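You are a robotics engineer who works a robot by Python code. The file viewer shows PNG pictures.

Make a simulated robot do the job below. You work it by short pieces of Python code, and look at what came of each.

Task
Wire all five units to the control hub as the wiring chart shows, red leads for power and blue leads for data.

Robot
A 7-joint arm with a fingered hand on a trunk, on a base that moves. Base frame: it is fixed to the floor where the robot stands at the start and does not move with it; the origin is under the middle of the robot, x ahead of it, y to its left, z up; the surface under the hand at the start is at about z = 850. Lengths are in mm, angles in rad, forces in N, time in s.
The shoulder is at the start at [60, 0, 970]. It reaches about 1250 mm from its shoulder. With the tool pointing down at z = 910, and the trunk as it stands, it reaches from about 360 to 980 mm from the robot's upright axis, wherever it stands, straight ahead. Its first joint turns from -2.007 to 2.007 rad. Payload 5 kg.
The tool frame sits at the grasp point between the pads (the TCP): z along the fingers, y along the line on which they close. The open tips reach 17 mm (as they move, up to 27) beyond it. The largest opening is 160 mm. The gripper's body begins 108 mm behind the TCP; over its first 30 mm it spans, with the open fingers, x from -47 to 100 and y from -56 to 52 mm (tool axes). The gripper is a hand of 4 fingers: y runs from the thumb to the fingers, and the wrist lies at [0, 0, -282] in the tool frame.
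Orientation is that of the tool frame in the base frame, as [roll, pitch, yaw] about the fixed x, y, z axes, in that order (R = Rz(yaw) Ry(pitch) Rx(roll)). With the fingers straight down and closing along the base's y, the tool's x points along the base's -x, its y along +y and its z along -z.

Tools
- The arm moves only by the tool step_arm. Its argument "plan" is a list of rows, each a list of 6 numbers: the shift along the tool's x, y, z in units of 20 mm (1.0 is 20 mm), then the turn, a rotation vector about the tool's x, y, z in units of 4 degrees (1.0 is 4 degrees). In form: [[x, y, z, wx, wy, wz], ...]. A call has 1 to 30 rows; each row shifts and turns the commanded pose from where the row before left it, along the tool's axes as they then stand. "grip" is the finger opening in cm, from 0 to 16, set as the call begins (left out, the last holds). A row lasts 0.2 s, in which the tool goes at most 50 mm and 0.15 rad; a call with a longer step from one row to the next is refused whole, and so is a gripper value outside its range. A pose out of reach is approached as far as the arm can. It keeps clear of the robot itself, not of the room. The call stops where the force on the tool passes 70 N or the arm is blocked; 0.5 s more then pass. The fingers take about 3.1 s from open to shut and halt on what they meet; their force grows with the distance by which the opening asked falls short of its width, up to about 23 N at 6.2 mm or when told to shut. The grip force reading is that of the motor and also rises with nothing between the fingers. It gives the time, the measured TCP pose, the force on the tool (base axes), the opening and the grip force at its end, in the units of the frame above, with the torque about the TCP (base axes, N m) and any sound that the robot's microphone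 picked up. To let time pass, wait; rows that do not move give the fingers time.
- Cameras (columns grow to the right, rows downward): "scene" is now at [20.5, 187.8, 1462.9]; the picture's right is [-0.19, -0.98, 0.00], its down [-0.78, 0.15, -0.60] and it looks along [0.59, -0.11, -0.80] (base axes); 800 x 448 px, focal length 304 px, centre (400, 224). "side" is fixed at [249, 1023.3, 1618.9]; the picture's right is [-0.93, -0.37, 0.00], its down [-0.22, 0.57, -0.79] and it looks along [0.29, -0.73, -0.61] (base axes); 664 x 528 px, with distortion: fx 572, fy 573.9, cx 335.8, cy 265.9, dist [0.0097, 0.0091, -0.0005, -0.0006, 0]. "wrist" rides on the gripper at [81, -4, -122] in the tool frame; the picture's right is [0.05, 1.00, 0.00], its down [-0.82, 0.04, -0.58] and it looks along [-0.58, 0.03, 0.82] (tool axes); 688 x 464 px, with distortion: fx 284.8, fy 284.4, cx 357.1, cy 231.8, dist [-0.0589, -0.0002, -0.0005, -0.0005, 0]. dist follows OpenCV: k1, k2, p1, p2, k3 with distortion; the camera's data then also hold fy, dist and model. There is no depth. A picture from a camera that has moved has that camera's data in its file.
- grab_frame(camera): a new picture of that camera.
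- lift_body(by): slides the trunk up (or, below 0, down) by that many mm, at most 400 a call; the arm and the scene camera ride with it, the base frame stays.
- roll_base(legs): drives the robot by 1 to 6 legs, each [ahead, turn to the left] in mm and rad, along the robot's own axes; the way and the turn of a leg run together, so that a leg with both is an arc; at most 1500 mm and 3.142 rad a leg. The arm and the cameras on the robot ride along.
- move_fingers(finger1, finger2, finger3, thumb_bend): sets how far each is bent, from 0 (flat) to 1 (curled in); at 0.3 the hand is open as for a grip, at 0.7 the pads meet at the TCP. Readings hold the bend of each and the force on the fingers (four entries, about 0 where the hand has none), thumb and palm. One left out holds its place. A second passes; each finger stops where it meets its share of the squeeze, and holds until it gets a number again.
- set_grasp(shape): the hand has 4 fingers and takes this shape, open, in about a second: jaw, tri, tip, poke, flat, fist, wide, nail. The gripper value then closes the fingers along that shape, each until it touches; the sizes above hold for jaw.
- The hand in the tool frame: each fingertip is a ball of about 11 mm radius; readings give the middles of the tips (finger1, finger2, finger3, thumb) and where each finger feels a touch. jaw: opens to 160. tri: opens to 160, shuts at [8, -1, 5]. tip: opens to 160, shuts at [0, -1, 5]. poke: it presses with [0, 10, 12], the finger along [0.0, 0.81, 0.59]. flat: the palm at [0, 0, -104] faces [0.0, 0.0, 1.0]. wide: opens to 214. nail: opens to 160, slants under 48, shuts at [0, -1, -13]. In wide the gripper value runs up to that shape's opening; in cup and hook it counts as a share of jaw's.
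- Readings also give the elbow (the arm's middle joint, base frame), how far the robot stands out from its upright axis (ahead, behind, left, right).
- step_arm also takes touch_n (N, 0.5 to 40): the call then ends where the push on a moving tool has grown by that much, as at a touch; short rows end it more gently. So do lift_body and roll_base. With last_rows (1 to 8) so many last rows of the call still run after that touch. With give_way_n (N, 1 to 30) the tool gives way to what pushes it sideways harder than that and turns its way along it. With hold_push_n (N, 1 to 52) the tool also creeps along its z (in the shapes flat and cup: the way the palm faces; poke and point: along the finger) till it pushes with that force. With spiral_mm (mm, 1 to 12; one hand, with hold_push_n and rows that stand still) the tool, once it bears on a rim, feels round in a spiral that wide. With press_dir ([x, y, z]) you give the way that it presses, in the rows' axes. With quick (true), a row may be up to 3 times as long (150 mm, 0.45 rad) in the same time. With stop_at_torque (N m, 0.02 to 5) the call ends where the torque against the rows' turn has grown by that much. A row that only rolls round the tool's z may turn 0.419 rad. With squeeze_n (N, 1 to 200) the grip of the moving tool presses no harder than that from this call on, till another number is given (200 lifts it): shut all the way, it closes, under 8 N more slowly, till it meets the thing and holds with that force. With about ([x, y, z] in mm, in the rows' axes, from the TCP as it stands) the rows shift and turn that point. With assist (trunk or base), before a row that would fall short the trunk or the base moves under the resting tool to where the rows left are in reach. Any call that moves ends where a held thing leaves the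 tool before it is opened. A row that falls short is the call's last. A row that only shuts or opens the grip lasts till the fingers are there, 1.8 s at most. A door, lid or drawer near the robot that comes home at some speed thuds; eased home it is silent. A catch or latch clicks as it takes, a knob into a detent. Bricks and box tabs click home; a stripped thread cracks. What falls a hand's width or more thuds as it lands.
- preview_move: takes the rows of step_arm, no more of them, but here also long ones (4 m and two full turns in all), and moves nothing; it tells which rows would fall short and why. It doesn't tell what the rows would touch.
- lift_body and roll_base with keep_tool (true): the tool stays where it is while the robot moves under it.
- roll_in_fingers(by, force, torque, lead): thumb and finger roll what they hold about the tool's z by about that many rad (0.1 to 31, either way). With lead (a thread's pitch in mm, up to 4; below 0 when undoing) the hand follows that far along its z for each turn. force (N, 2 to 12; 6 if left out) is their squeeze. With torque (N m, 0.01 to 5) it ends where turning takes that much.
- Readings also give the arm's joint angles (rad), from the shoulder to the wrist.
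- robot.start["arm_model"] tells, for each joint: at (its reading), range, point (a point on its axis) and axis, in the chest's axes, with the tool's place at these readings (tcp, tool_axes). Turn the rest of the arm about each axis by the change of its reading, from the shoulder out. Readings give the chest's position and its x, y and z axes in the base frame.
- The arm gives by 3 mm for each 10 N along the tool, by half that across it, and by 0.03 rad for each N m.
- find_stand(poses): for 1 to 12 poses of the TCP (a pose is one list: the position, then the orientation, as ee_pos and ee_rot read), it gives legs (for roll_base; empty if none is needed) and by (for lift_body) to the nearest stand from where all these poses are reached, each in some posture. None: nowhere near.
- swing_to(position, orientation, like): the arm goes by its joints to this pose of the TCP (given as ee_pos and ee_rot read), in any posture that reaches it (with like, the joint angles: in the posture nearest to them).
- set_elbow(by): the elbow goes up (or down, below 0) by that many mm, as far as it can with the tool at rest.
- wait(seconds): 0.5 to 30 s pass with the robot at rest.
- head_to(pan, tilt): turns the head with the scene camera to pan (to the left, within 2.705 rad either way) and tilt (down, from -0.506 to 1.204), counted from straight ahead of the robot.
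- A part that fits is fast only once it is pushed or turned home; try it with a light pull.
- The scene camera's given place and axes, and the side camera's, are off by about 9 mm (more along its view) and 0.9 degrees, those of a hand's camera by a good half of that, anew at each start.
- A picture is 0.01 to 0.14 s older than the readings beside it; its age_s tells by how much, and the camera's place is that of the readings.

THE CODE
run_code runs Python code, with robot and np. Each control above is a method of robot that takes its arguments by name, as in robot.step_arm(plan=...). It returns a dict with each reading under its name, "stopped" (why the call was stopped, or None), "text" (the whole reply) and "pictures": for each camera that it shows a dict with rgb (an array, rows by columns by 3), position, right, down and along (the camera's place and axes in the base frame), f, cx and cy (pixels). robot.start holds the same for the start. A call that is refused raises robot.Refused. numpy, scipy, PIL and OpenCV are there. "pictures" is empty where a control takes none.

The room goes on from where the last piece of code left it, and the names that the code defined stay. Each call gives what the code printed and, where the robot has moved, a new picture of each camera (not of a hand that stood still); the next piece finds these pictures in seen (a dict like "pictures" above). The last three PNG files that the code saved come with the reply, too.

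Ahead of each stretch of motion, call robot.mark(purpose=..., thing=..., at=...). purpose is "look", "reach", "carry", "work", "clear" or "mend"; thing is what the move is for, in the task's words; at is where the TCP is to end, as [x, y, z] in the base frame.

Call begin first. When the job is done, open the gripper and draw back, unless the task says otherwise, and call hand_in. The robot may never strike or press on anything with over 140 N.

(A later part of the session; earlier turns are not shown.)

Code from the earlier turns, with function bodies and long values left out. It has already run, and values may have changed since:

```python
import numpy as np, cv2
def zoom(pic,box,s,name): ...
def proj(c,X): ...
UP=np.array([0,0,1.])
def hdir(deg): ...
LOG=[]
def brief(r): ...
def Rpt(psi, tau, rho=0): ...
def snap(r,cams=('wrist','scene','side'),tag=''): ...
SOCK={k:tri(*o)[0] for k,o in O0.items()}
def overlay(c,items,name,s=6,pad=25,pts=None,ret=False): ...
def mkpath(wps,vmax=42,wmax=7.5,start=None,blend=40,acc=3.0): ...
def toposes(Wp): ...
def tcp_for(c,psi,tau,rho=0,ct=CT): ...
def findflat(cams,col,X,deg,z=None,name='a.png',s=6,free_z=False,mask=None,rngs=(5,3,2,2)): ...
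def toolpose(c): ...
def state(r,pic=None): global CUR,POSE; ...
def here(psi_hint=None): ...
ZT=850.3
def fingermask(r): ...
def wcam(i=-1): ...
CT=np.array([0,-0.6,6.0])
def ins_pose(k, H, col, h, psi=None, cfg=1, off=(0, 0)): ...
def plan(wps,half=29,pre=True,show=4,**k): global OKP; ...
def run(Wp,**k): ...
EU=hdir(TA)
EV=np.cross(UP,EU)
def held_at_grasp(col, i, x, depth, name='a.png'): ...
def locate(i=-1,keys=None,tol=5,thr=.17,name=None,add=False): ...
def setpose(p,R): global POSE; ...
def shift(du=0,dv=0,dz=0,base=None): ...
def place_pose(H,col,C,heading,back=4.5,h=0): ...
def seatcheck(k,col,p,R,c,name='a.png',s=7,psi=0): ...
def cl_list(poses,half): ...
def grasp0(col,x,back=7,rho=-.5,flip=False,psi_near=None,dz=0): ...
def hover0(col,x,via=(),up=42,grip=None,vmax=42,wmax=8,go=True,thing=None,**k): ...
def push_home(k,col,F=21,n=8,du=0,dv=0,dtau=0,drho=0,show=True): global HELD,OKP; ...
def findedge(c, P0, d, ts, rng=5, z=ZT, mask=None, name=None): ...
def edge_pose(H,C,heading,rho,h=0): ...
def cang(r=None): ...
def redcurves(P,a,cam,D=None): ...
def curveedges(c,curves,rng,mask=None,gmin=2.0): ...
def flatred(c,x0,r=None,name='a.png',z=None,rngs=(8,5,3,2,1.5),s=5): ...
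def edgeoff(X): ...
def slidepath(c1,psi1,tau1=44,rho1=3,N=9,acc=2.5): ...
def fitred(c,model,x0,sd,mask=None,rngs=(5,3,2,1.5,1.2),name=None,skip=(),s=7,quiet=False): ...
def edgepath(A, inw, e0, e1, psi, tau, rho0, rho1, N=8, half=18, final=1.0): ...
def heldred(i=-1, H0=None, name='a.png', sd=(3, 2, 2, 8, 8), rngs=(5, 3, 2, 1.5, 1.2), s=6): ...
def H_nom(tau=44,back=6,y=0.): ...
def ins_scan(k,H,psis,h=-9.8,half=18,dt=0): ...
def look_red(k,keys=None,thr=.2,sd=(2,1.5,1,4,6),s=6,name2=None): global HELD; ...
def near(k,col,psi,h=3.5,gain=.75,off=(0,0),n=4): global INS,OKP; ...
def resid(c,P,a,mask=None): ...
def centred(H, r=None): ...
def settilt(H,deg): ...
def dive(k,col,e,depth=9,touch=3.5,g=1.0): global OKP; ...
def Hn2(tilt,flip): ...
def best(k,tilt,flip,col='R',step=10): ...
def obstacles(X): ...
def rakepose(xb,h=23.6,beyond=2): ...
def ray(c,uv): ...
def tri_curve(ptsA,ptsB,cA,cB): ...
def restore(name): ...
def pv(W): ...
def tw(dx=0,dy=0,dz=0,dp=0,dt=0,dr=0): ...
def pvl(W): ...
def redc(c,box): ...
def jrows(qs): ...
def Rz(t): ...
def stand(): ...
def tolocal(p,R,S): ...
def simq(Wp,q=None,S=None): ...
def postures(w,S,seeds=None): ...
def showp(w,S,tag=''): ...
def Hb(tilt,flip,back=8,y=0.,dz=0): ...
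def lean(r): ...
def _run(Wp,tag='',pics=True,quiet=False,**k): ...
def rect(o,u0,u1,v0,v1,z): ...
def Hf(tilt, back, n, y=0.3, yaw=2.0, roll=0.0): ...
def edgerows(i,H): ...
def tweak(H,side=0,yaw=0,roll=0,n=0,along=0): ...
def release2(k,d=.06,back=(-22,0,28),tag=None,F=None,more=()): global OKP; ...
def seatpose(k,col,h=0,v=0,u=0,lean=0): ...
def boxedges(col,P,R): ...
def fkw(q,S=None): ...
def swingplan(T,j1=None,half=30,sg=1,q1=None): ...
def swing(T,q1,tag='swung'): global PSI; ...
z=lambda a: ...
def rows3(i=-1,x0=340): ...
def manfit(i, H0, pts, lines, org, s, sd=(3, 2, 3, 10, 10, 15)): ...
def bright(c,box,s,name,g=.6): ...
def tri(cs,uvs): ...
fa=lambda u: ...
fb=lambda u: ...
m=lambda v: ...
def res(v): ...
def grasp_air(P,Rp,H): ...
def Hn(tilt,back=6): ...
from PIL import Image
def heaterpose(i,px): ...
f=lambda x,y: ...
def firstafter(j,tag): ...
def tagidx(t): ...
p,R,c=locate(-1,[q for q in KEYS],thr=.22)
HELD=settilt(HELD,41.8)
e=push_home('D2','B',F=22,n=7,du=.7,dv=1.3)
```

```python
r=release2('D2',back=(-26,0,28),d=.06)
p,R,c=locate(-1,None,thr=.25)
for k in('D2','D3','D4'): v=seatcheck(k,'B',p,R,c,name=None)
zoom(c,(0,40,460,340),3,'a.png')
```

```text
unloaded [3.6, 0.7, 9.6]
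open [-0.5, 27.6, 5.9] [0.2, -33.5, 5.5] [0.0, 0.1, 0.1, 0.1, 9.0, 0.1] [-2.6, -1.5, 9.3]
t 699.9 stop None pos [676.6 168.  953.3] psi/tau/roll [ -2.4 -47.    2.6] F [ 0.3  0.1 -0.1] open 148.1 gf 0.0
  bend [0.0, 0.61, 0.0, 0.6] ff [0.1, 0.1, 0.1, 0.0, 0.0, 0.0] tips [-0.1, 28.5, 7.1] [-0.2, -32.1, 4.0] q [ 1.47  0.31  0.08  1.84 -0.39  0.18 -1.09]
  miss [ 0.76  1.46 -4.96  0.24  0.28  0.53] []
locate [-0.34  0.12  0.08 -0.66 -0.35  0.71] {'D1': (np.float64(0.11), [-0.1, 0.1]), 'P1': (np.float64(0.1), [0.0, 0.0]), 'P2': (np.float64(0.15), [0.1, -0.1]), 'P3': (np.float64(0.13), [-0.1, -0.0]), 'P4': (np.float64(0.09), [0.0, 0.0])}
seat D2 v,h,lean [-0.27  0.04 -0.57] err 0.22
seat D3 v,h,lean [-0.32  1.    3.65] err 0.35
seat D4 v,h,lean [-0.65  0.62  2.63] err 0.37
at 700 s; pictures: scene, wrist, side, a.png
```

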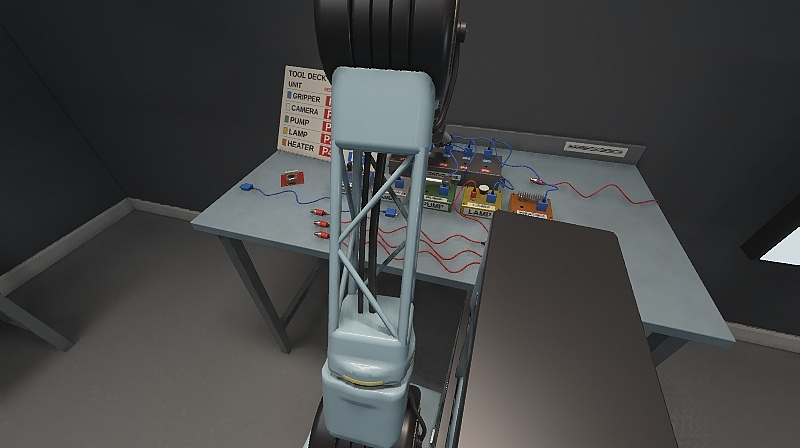

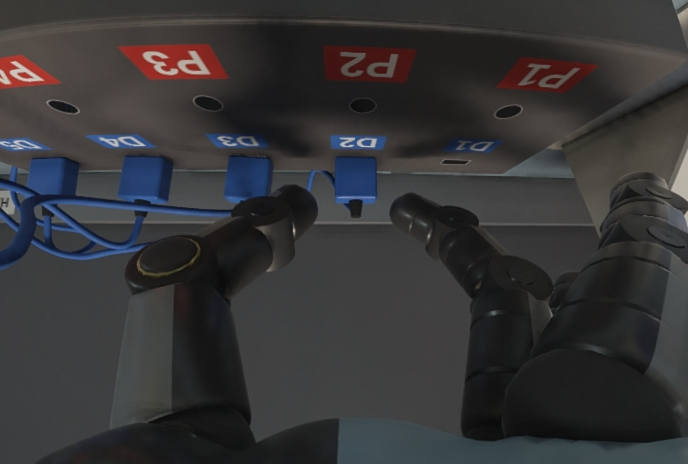

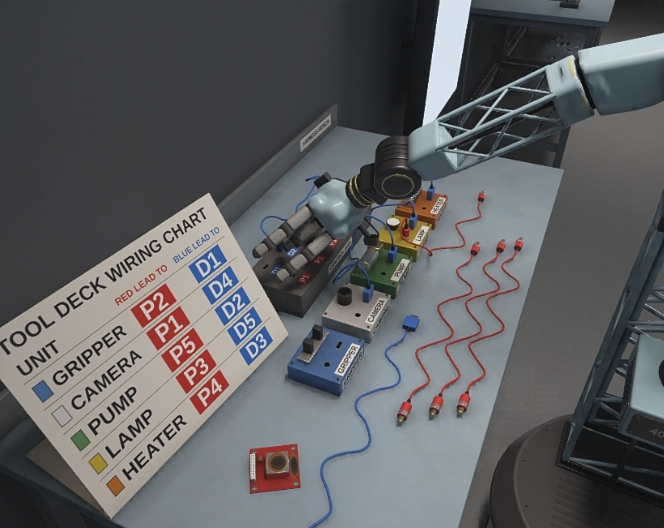

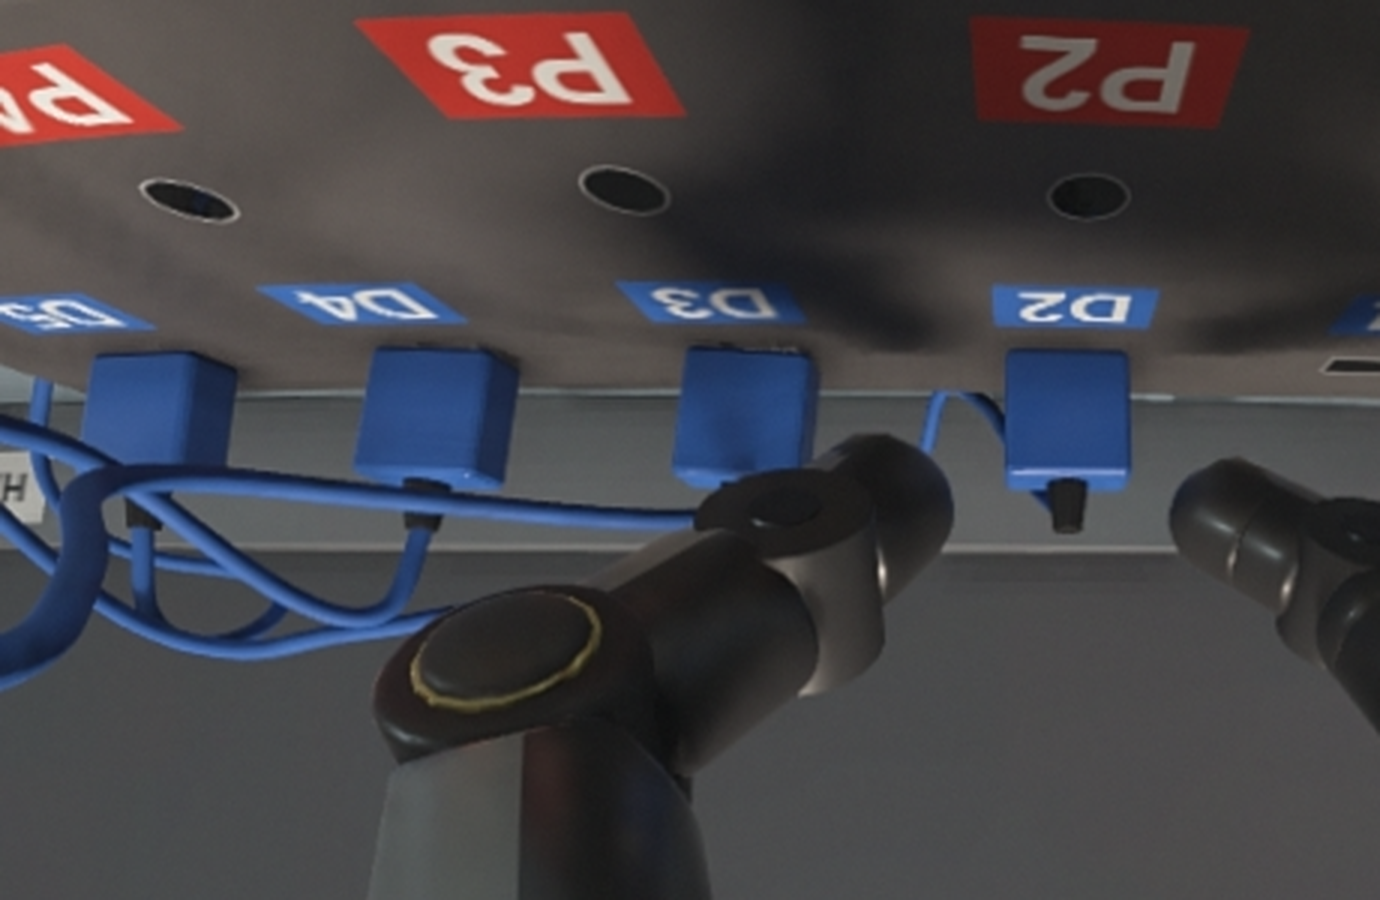

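```python
i0=tagidx('clear D3')[-1]
def sharp(i,box,s=10,g=.5):
    im=LOG[i]['wrist']['rgb'][box[1]:box[3],box[0]:box[2]].astype(float);im=(255*np.clip(im/150,0,1)**g).astype(np.uint8);return cv2.resize(im,None,fx=s,fy=s,interpolation=cv2.INTER_CUBIC)
Image.fromarray(np.vstack([sharp(-1,(105,140,395,205),6),sharp(i0,(105,140,395,205),6)])).save('a.png')
for k in('D2','D3','D4','D5'):
    print(k,np.round(proj(c,SOCK[k]-6.3*EU),1),np.round(proj(c,SOCK[k]-6.3*EU+27.8*UP),1))
```

```text
D2 [355.7 155.7] [355.8 199.2]
D3 [248.2 154.2] [245.7 198.3]
D4 [142.9 154.4] [138.  198.1]
D5 [ 46.4 156.1] [ 39.7 198.5]
at 700 s; pictures: a.png
```

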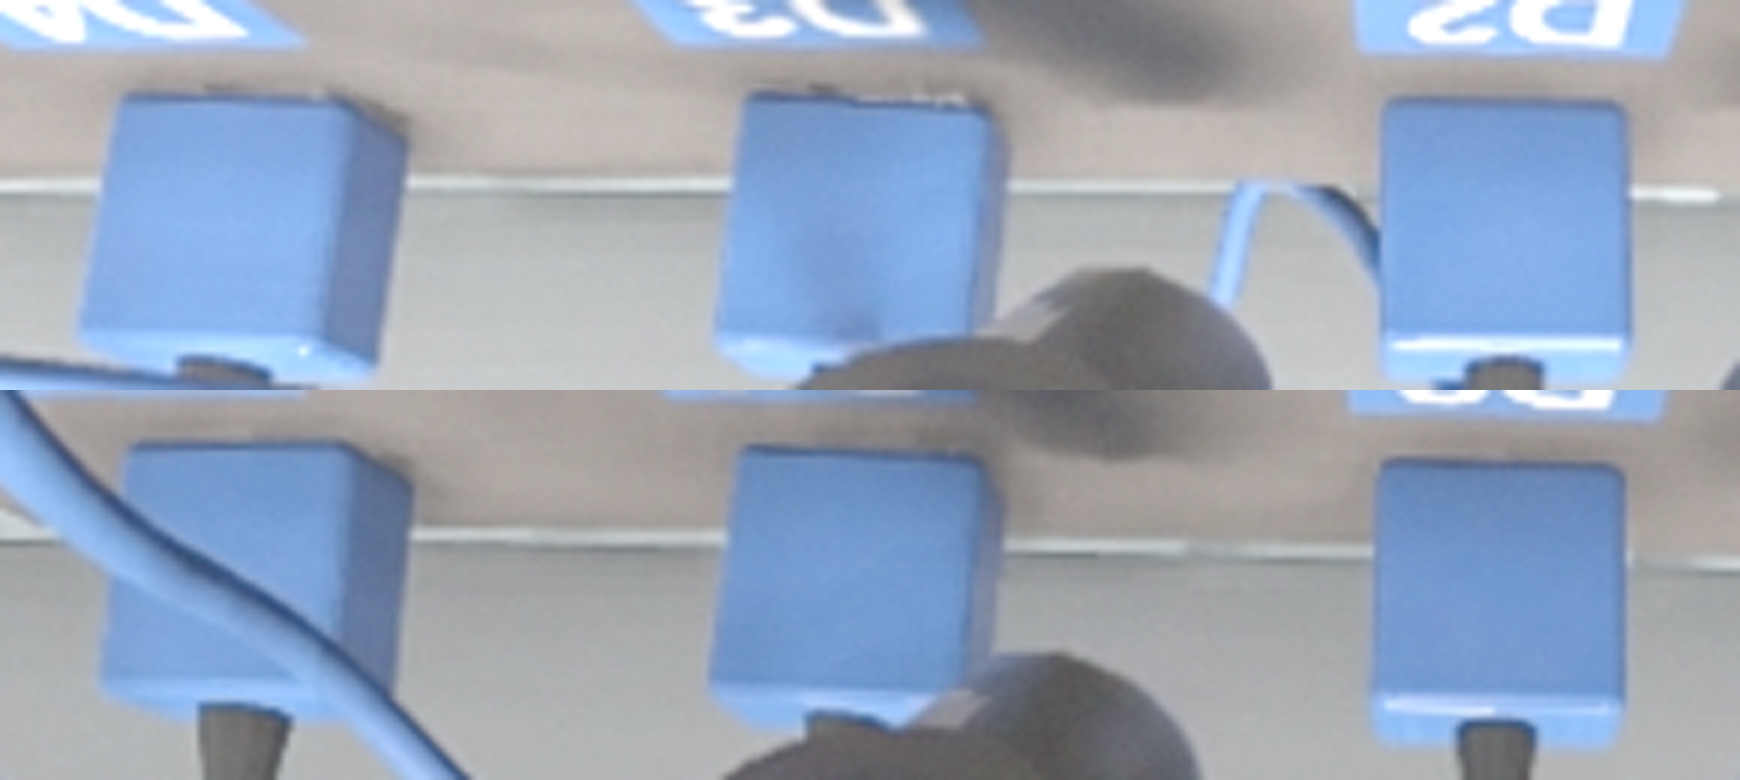

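```python
def cls(I,half=22,n=5): return [(float(a),b,c_) for a,b,c_ in cl_list(toposes([I]),half)[:n]]
for k in('D1','gD'):
  for t in(42,46,50):
    for nm,H in(('A',Hf(t,6,0,yaw=0)),('B',Hn(t,6))):
        I=ins_pose(k,H,'B',-9.8);print(k,t,nm,np.round(I[3:]),cls(I))
```

```text
D1 42 A [177.  48.  -0.] [(-2.0, 'hub', 'f3'), (5.3, 'plug D2', 'f2'), (14.0, 'chart', 'thumb'), (14.1, 'plug D3', 'f1'), (55.9, 'plug D4', 'f1')]
D1 42 B [ -3. -48.   0.] [(-43.9, 'chart', 'f3'), (4.8, 'hub', 'nail'), (8.9, 'plug D2', 'thumb'), (25.4, 'lens', 'cam'), (47.5, 'unit c', 'cam')]
D1 46 A [177.  44.  -0.] [(0.3, 'hub', 'f3'), (5.2, 'plug D2', 'f2'), (13.6, 'chart', 'thumb'), (13.7, 'plug D3', 'f1'), (55.7, 'plug D4', 'f1')]
D1 46 B [ -3. -44.   0.] [(-46.2, 'chart', 'f3'), (4.5, 'hub', 'nail'), (8.7, 'plug D2', 'thumb'), (35.8, 'lens', 'cam'), (58.0, 'unit c', 'cam')]
D1 50 A [177.  40.   0.] [(2.7, 'hub', 'f3'), (5.1, 'plug D2', 'f2'), (13.2, 'chart', 'thumb'), (13.4, 'plug D3', 'f1'), (55.6, 'plug D4', 'f1')]
D1 50 B [ -3. -40.   0.] [(-48.6, 'chart', 'f3'), (4.3, 'hub', 'nail'), (8.7, 'plug D2', 'thumb'), (46.4, 'lens', 'cam'), (58.9, 'plug D3', 'thumb')]
gD 42 A [177.  48.  -0.] [(-2.0, 'unit c', 'f3'), (4.3, 'unit g', 'nail'), (9.2, 'feat g', 'nail'), (14.1, 'plug cD', 'f1'), (24.4, 'lens', 'f1')]
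gD 42 B [ -3. -48.   0.] [(4.8, 'unit g', 'nail'), (13.4, 'feat g', 'f2'), (22.9, 'unit c', 'thumb'), (35.2, 'table', 'f1'), (61.3, 'plug cD', 'thumb')]
gD 46 A [177.  44.  -0.] [(0.3, 'unit c', 'f3'), (4.0, 'unit g', 'nail'), (9.4, 'feat g', 'nail'), (13.7, 'plug cD', 'f1'), (22.8, 'lens', 'f1')]
gD 46 B [ -3. -44.   0.] [(4.5, 'unit g', 'nail'), (13.4, 'feat g', 'f2'), (24.1, 'unit c', 'thumb'), (37.6, 'table', 'f1'), (61.2, 'plug cD', 'thumb')]
gD 50 A [177.  40.   0.] [(2.7, 'unit c', 'f3'), (3.7, 'unit g', 'nail'), (9.8, 'feat g', 'nail'), (13.4, 'plug cD', 'f1'), (21.1, 'lens', 'f1')]
gD 50 B [ -3. -40.   0.] [(4.3, 'unit g', 'nail'), (13.5, 'feat g', 'f2'), (25.4, 'unit c', 'thumb'), (40.0, 'table', 'f1'), (61.1, 'plug cD', 'thumb')]
at 700 s; pictures: none, as the robot has not moved
```

```python
b=here()
Wp=plan([shift(-16,2,45,b),shift(-26,0,120,b)+[0,0,0,0,12,0],np.r_[540,90,1100,-70,-10,0],np.r_[425,30,1075,-190,0,0]],30,vmax=42,wmax=8.4,blend=35)
robot.mark(purpose='reach',thing='blue lead for the gripper',at=[403,238,869])
r=run(Wp,tag='up',grip=3.8)
zoom(LOG[-1]['side'],(230,140,470,340),5,'a.png')
```

```text
clear: plug D2/f2 16.9@0, plug D2/thumb 17.0@0, plug D3/thumb 19.1@0, plug D3/nail 20.5@0
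29 rows; every row is in reach
t 706.2 stop None pos [ 421.9   31.  1074.9] psi/tau/roll [170.2  -0.1  -0.2] F [-0.9  0.1  0.7] open 37.3 gf 0.0
  bend [0.02, 0.6, 0.02, 0.61] ff [0.0, 0.0, 0.0, 0.0, 0.0, 0.0] tips [0.2, 29.7, 7.0] [-0.2, -32.1, 4.0] q [ 1.39  0.12 -0.29  1.62  0.04  1.4   1.53]
  miss [-1.73  1.88 -0.12  0.15  0.01 -0.27] []
at 706 s; pictures: scene, wrist, side, a.png
```

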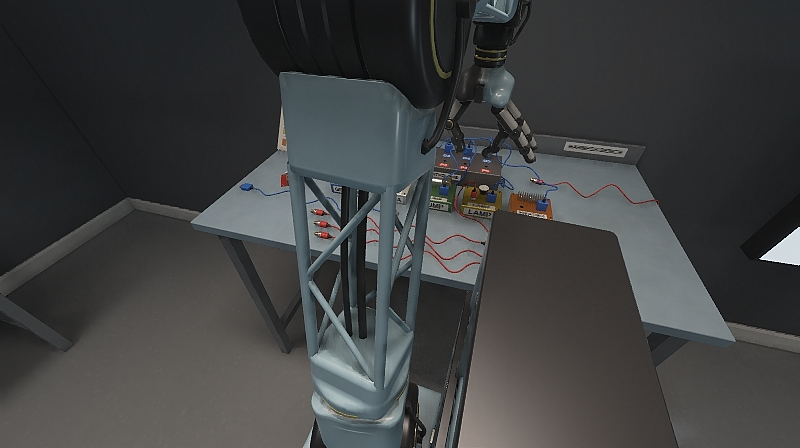

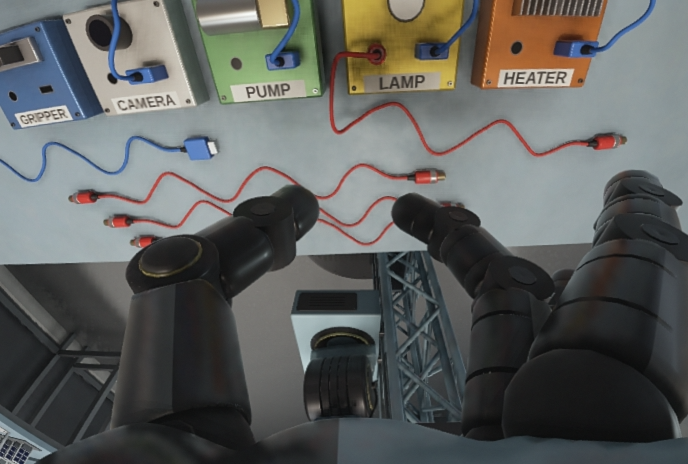

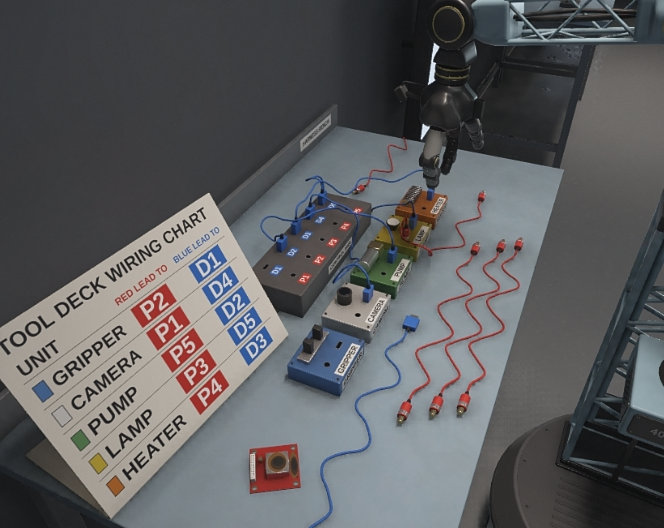

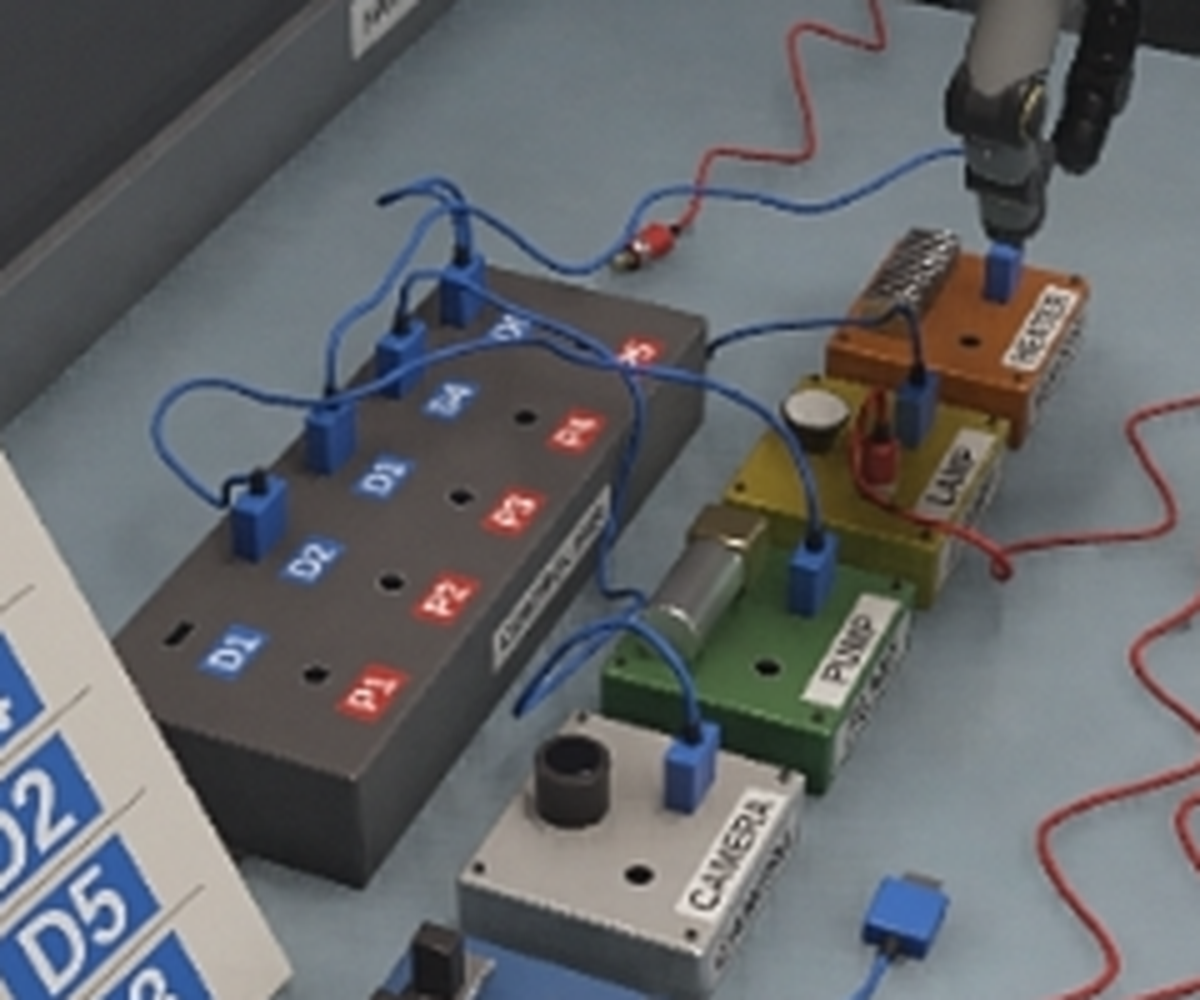

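```python
AP=SOCK['pP']-35.7*EU+29*EV;AP[2]=886.9
H0=(np.array([6.,-.7,12.4]),np.array([[1,0,0],[0,-1.,0],[0,0,-1.]]).T)
DRIFT=True
for hd in(-40,-48,-56):
    T=place_pose(H0,'B',AP+5.5*hdir(hd),hd,back=-6);E_=tcp_for(T[:3]+Rpt(*T[3:])@CT-8*UP,T[3],48,T[5])
    print(hd,np.round(T,1),cls(T,n=3),cls(E_))
DRIFT=False
for S in([-175,340,900,1.464],[-190,360,900,1.464]):
    showp([403,238,869,-275,0,0],S,'pick');showp(E_,S,'rest');showp(ins_pose('gD',Hn(45,6),'B',0),S,'gD')
```

```text
-40 [ 461.9  166.9  905.6 -220.     0.     0. ] [(4.3, 'unit p', 'f2'), (4.9, 'unit c', 'nail'), (6.7, 'plug cD', 'thumb')] [(-1.9, 'unit p', 'f2'), (-1.3, 'unit c', 'thumb'), (5.0, 'plug cD', 'thumb'), (9.3, 'table', 'f3d'), (38.3, 'feat p', 'nail')]
-48 [ 461.3  166.4  905.6 -228.     0.     0. ] [(6.0, 'unit p', 'f2'), (7.0, 'unit c', 'nail'), (7.2, 'plug cD', 'thumb')] [(-1.0, 'plug cD', 'thumb'), (0.3, 'unit c', 'thumb'), (0.8, 'unit p', 'f2'), (9.3, 'table', 'f3d'), (32.3, 'lens', 'thumb')]
-56 [ 460.6  166.   905.6 -236.     0.     0. ] [(4.6, 'unit p', 'nail'), (9.4, 'unit c', 'nail'), (9.7, 'plug cD', 'thumb')] [(-7.6, 'plug cD', 'thumb'), (-1.6, 'unit p', 'thumb'), (1.6, 'unit c', 'thumb'), (9.3, 'table', 'f3d'), (24.6, 'lens', 'thumb')]
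   pick   none  none
   rest   none  none
   gD   0.55 [ 1.55  0.28  0.59  1.29 -0.61  0.96 -0.9 ]  0.42 [ 1.68  0.31  0.78  1.29  2.44 -0.99  2.29]
   pick   none  none
   rest   none  none
   gD   0.54 [ 1.56  0.29  0.56  1.27 -0.58  0.95 -0.95]  0.40 [ 1.7   0.33  0.78  1.27  2.45 -0.98  2.25]
at 706 s; pictures: none, as the robot has not moved
```

```python
AP=SOCK['cP']-35.7*EU+29*EV;AP[2]=886.9
DRIFT=True
for hd in(-44,-48,-52):
    T=place_pose(H0,'B',AP+5.5*hdir(hd),hd,back=-6);E_=tcp_for(T[:3]+Rpt(*T[3:])@CT-8*UP,T[3],48,T[5])
    print(hd,np.round(T,1),cls(T,n=3),cls(E_))
DRIFT=False
robot.mark(purpose='reach',thing='blue lead for the gripper',at=[403,238,869])
r=state(robot.roll_base(legs=[[70,.26],[160,0],[70,-.26]]));brief(r);lean(r);print(r['robot x, y, heading'],here())
snap(r,tag='rolled');c=wcam(-1)
x1=findflat([c],'B',[403,232],-93,name='a.png',mask=fingermask(CUR),rngs=(8,5,3,2))
```

```text
-44 [ 469.3  301.1  905.6 -224.     0.     0. ] [(5.1, 'unit c', 'f2'), (5.8, 'unit g', 'nail'), (21.5, 'feat g', 'thumb')] [(-0.6, 'unit g', 'thumb'), (-0.5, 'unit c', 'f2'), (9.3, 'table', 'f3d'), (31.8, 'feat g', 'thumb'), (48.7, 'plug cD', 'f2')]
-48 [ 469.   300.9  905.6 -228.     0.     0. ] [(6.0, 'unit c', 'f2'), (6.9, 'unit g', 'nail'), (20.8, 'feat g', 'thumb')] [(0.2, 'unit g', 'thumb'), (0.8, 'unit c', 'f2'), (9.3, 'table', 'f3d'), (29.9, 'feat g', 'thumb'), (50.2, 'plug cD', 'f2')]
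-52 [ 468.7  300.6  905.6 -232.     0.     0. ] [(5.6, 'unit c', 'thumb'), (8.1, 'unit g', 'nail'), (20.5, 'feat g', 'thumb')] [(-0.4, 'unit c', 'thumb'), (1.0, 'unit g', 'thumb'), (9.3, 'table', 'f3d'), (25.8, 'feat g', 'thumb'), (51.8, 'plug cD', 'f2')]
t 709.7 stop None pos [ 392.2  332.  1075.4] psi/tau/roll [170.6   0.1   0. ] F [-0.4 -0.2 -0.3] open 37.3 gf 0.1
  bend [0.02, 0.6, 0.02, 0.61] ff [0.0, 0.1, 0.0, 0.1, 0.1, 0.0] tips [0.2, 29.7, 7.0] [-0.2, -30.9, 3.3] q [ 1.39  0.12 -0.29  1.63  0.03  1.4   1.53]
[-166.0, 365.5, 1.467] [ 392.04  332.34 1074.47 -189.47    0.16   -0.01]
plug [406.8  233.37 -93.71] err 0.41 [88]
at 710 s; pictures: scene, wrist, side, a.png
```

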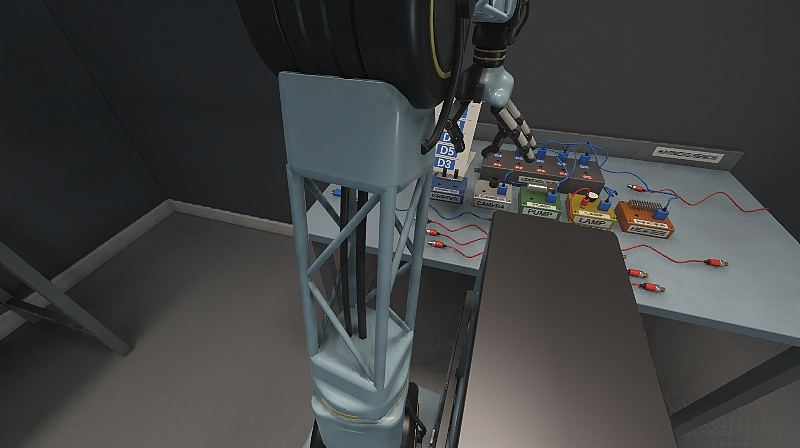

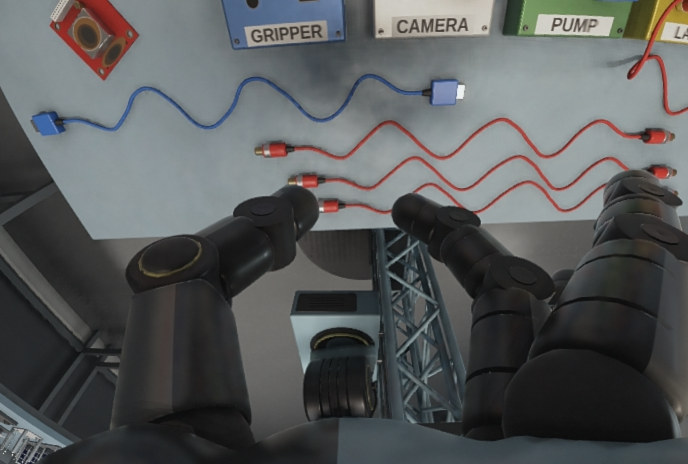

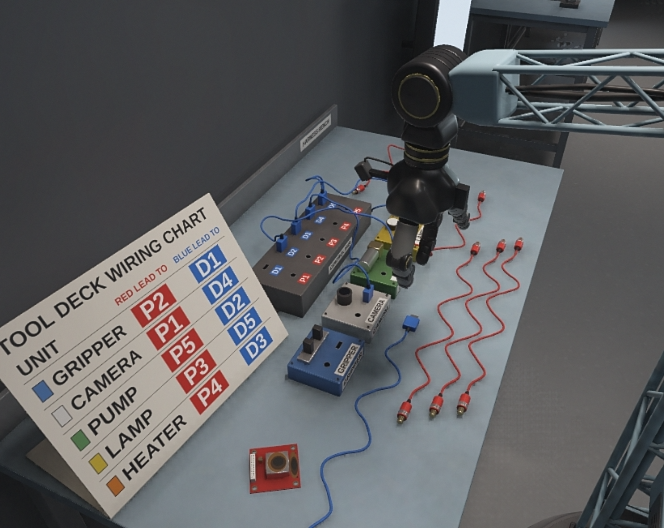

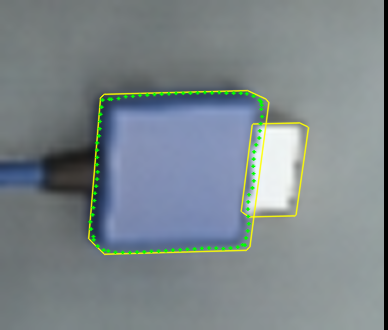

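```python
r=hover0('B',x1,via=[np.r_[400,265,1000,-262,0,0]],up=34,psi_near=-275,back=6.5,wmax=8.4,vmax=40,thing='blue lead for the gripper')
c=wcam(-1);x2=findflat([c],'B',x1[:2],x1[2],name='a.png',mask=fingermask(CUR),rngs=(6,3,2,2))
```

```text
grasp [ 406.18  239.96  869.2  -275.71    0.     -0.5 ] [(np.float64(-1.6), 'unit c', 'thumb'), (np.float64(0.7), 'table', 'nail'), (np.float64(6.3), 'plug cD', 'thumb'), (np.float64(38.4), 'lens', 'thumb')]
clear: unit c/thumb 15.3@14, unit c/nail 21.3@14, plug cD/thumb 25.1@14, table/nail 34.7@14
14 rows; every row is in reach
t 712.8 stop None pos [405.  238.6 904.7] psi/tau/roll [84.3 -0.2 -0.5] F [-0.5  0.6  0.5] open 37.3 gf 0.1
  bend [0.02, 0.6, 0.02, 0.61] ff [0.0, 0.1, 0.1, 0.0, 0.0, 0.0] tips [0.2, 29.7, 7.0] [-0.2, -30.9, 3.3] q [ 1.39  0.29 -0.49  1.81  0.16  1.07  2.78]
  miss [ 0.32 -2.58  1.13  0.01  0.03 -0.13] []
plug [408.26 233.95 -92.41] err 0.36 [127]
at 713 s; pictures: scene, wrist, side, a.png
```

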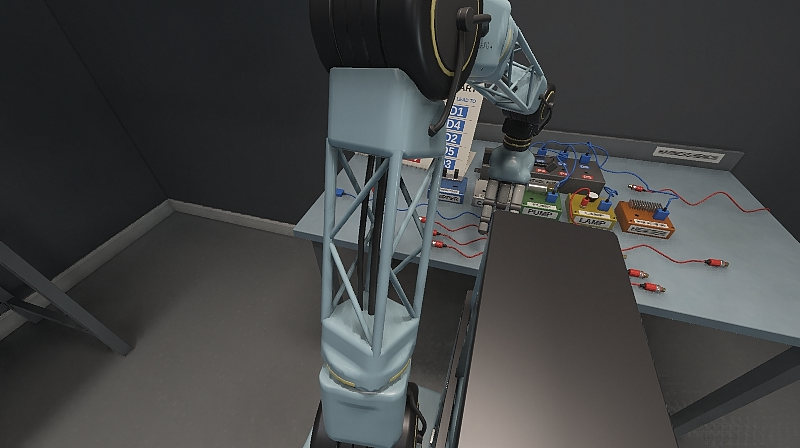

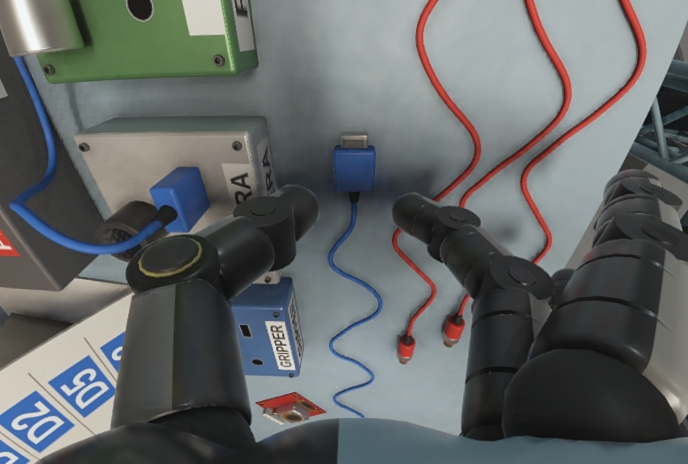

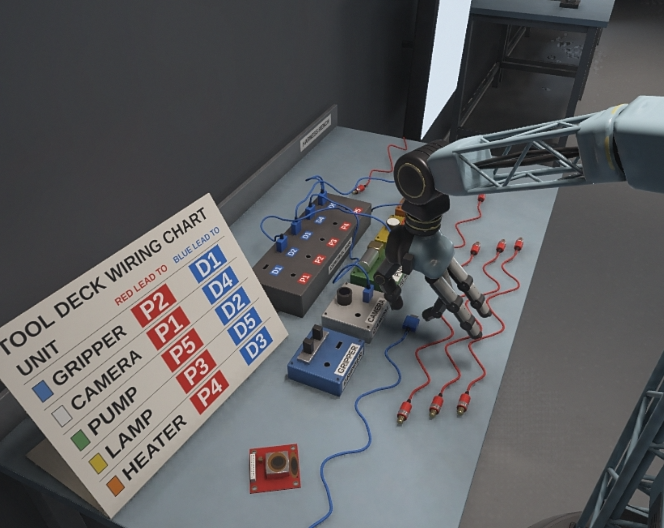

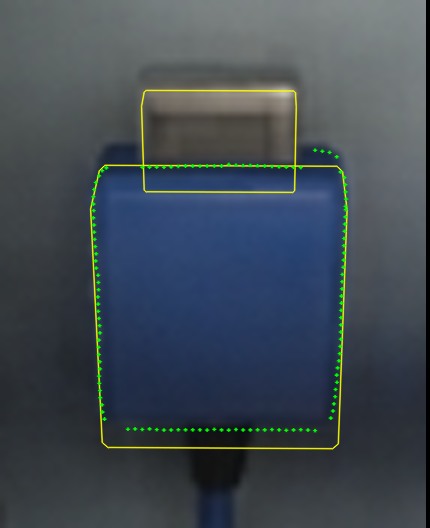

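```python
p,R,c=locate(-1,None,thr=.2);print(p-POSE[0]);setpose(p,R)
x2=findflat([c],'B',(x2[:2]+3*hdir(x2[2])[:2])+(p-toolpose(LOG[-1]['wrist'])[0])[:2],x2[2],name='a.png',mask=fingermask(CUR),rngs=(3,2,2))
G=grasp0('B',x2,back=6.5,psi_near=-275)
for hf in(30,27.5,26,22):
    print(hf,cls(G,hf,3),cls(shift(-1.5,0,0,G),hf,3))
cor=np.array([SOCK['cP']+u*EU+v*EV for u,v in[(-35.7,-79),(62,-79),(62,29),(-35.7,29)]]);overlay(c,[cor],'b.png',5,25)
```

```text
locate [ 0.41 -0.08 -0.53 -1.62  0.72 -0.8 ] {'gP': (np.float64(0.05), [0.0, 0.1]), 'gD': (np.float64(0.07), [-0.0, -0.2])}
[-0.53 -0.15  0.51]
plug [407.67 231.43 -92.89] err 0.43 [145]
30 [(-2.1, 'unit c', 'thumb'), (0.7, 'table', 'nail'), (5.4, 'plug cD', 'thumb')] [(-1.2, 'unit c', 'thumb'), (0.7, 'table', 'nail'), (6.8, 'plug cD', 'thumb')]
27.5 [(-1.0, 'unit c', 'thumb'), (0.7, 'table', 'nail'), (6.4, 'plug cD', 'thumb')] [(0.1, 'unit c', 'thumb'), (0.7, 'table', 'nail'), (7.8, 'plug cD', 'thumb')]
26 [(-0.3, 'unit c', 'thumb'), (0.7, 'table', 'nail'), (6.9, 'plug cD', 'thumb')] [(0.7, 'table', 'nail'), (0.9, 'unit c', 'thumb'), (8.4, 'plug cD', 'thumb')]
22 [(0.6, 'table', 'nail'), (1.9, 'unit c', 'thumb'), (8.5, 'plug cD', 'thumb')] [(0.6, 'table', 'nail'), (3.1, 'unit c', 'thumb'), (9.9, 'plug cD', 'thumb')]
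at 713 s; pictures: a.png, b.png
```

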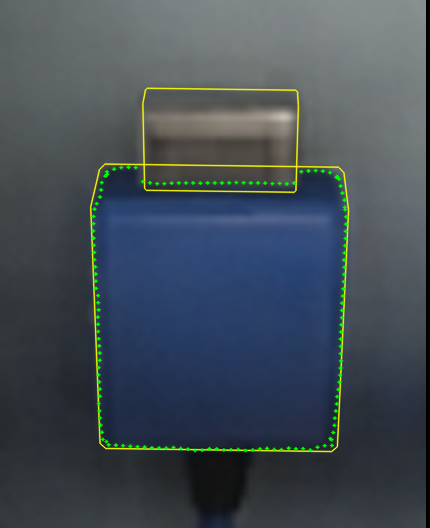

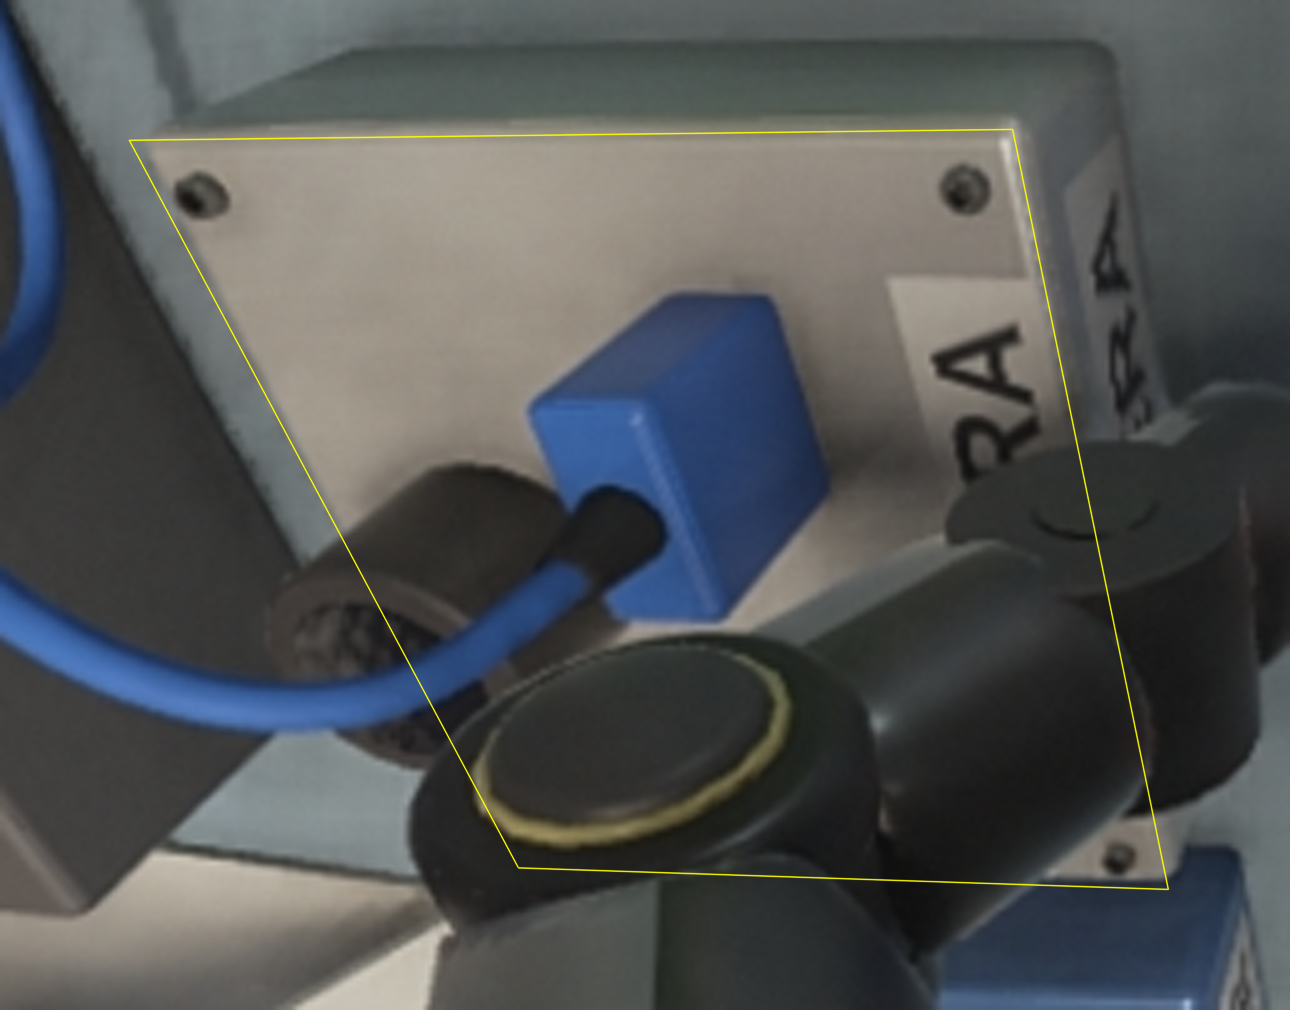

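```python
cG=G[:3]+Rpt(*G[3:])@CT
G1=tcp_for(cG-2.5*EU+4*UP,G[3],0,-5);G2=tcp_for(cG-7.5*EU+2*UP,G[3],0,-.5)
print(cls(G1,28,3),cls(G2,28,3));OKP=True
W=np.vstack([mkpath([G1+z(14),G1],vmax=11,wmax=4,blend=6,acc=2),G1+(G2-G1)*.35,G1+(G2-G1)*.75,G2])
r=run(W,pics=False,grip=3.35);print(r.get('touch'))
snap(r,cams=('wrist',),tag='by plug');p,R,c=locate(-1,None,thr=.2);setpose(p,R)
x3=findflat([c],'B',x2[:2]-2.5*EU[:2],x2[2],name='a.png',mask=fingermask(CUR),rngs=(4,3,2,2))
a=hdir(x3[2]);l=np.cross(UP,a)
for k in(1,3): d=p+R@np.array(CUR['fingertips'][k])-np.r_[x3[:2],ZT];print(np.round([d@a,d@l,d[2]],1))
```

```text
[(2.5, 'table', 'f2'), (7.1, 'unit c', 'thumb'), (16.1, 'plug cD', 'thumb')] [(1.7, 'table', 'nail'), (5.6, 'unit c', 'thumb'), (14.0, 'plug cD', 'thumb')]
t 714.7 stop None pos [399.7 240.5 869.5] psi/tau/roll [85.1  0.2 -0.5] F [-0.4 -0.6  1. ] open 32.5 gf 0.0
  bend [0.03, 0.62, 0.03, 0.62] ff [0.1, 0.5, 0.0, 0.0, 0.1, 0.0] tips [-0.3, 27.5, 5.7] [0.0, -30.3, 4.1] q [ 1.38  0.31 -0.5   1.87  0.18  0.99  2.75]
  miss [ 2.01  1.56 -0.12  0.12  0.14 -0.04] []
[None, [-2.1, 25.5, 18.9], None, None]
locate [0. 0. 0. 0. 0. 0.] {}
plug [405.67 232.35 -93.09] err 0.31 [136]
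[ -8.5 -32.4  13.8]
[-6.5 25.3 16. ]
at 715 s; pictures: scene, wrist, side, a.png
```

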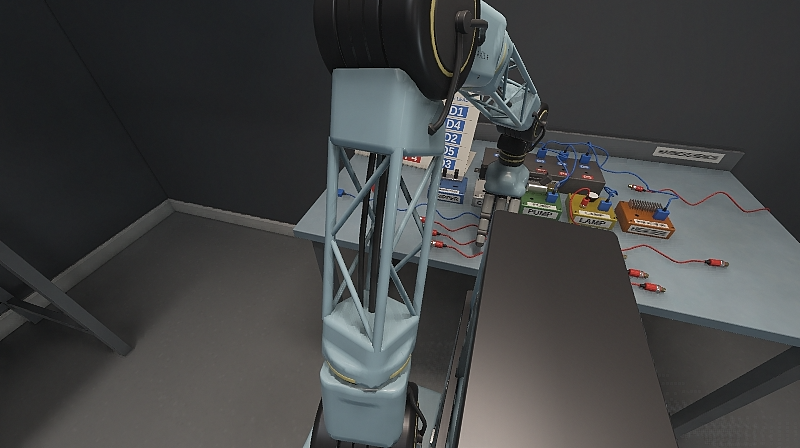

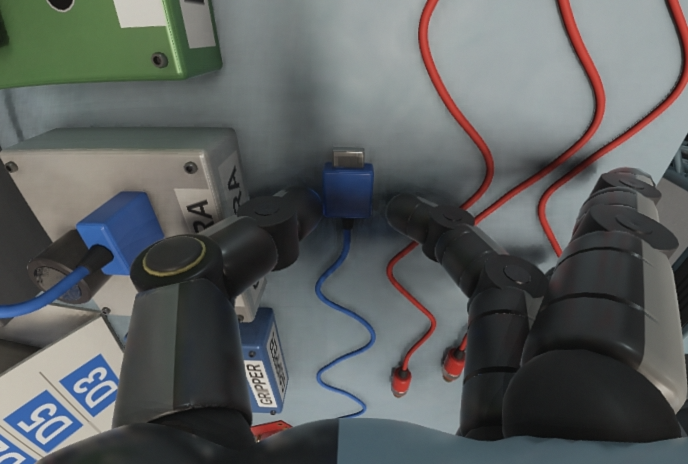

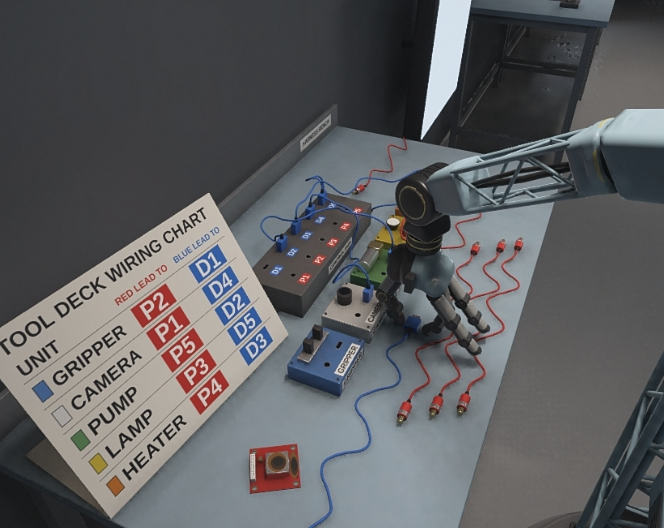

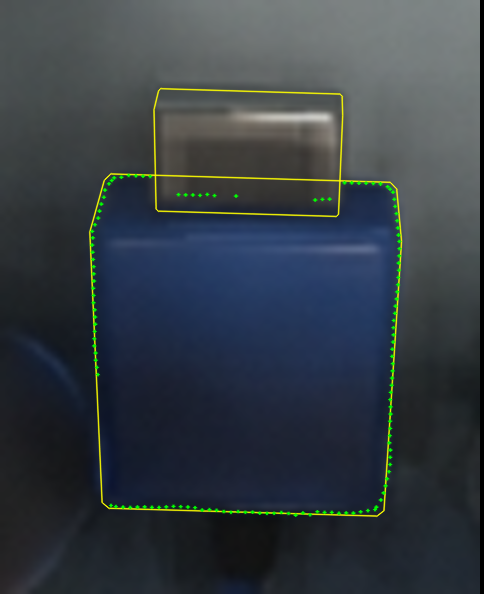

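```python
H0=held_at_grasp('B',-1,x3,19.0,name=None);df=H0[0][0]-6.3;print(df)
b=here();fv=np.r_[hdir(x3[2]),0,0,0];OKP=True
r=run(np.array([b,b+df*.7*fv,b+(df+.5)*fv]),pics=False,quiet=True)
r=state(robot.step_arm(plan=[[0]*6]*3,grip=0,squeeze_n=5.5,hold_push_n=4));brief(r);print(r.get('touch'))
snap(r,cams=('wrist',),tag='pinched')
HELD=held_at_grasp('B',-1,[x3[0]-4,x3[1],x3[2]],18.6,name='a.png')
```

```text
held [ 7.76 -5.11 12.77] axis [ 1.   -0.03  0.  ] w [-0.03 -1.    0.01] err 0.41 127 pose-depth 19.8
1.4602820777389631
t 717.6 stop None pos [399.4 238.5 869.6] psi/tau/roll [85.1  0.2 -0.7] F [-0.37  0.29  3.52] open 22.5 gf 5.1
  bend [0.23, 0.65, 0.24, 0.64] ff [0.2, 5.9, 0.0, 0.0, 6.0, 0.1] tips [0.9, 20.8, 6.3] [0.0, -22.7, 3.7] q [ 1.38  0.31 -0.5   1.87  0.18  0.99  2.74]
[None, [0.0, 13.3, 6.5], None, [-0.3, -13.0, 6.5]]
held [ 5.72 -0.4  12.33] axis [ 1.   -0.02  0.01] w [-0.02 -1.    0.01] err 0.34 85 pose-depth 18.4
at 718 s; pictures: scene, wrist, side, a.png
```

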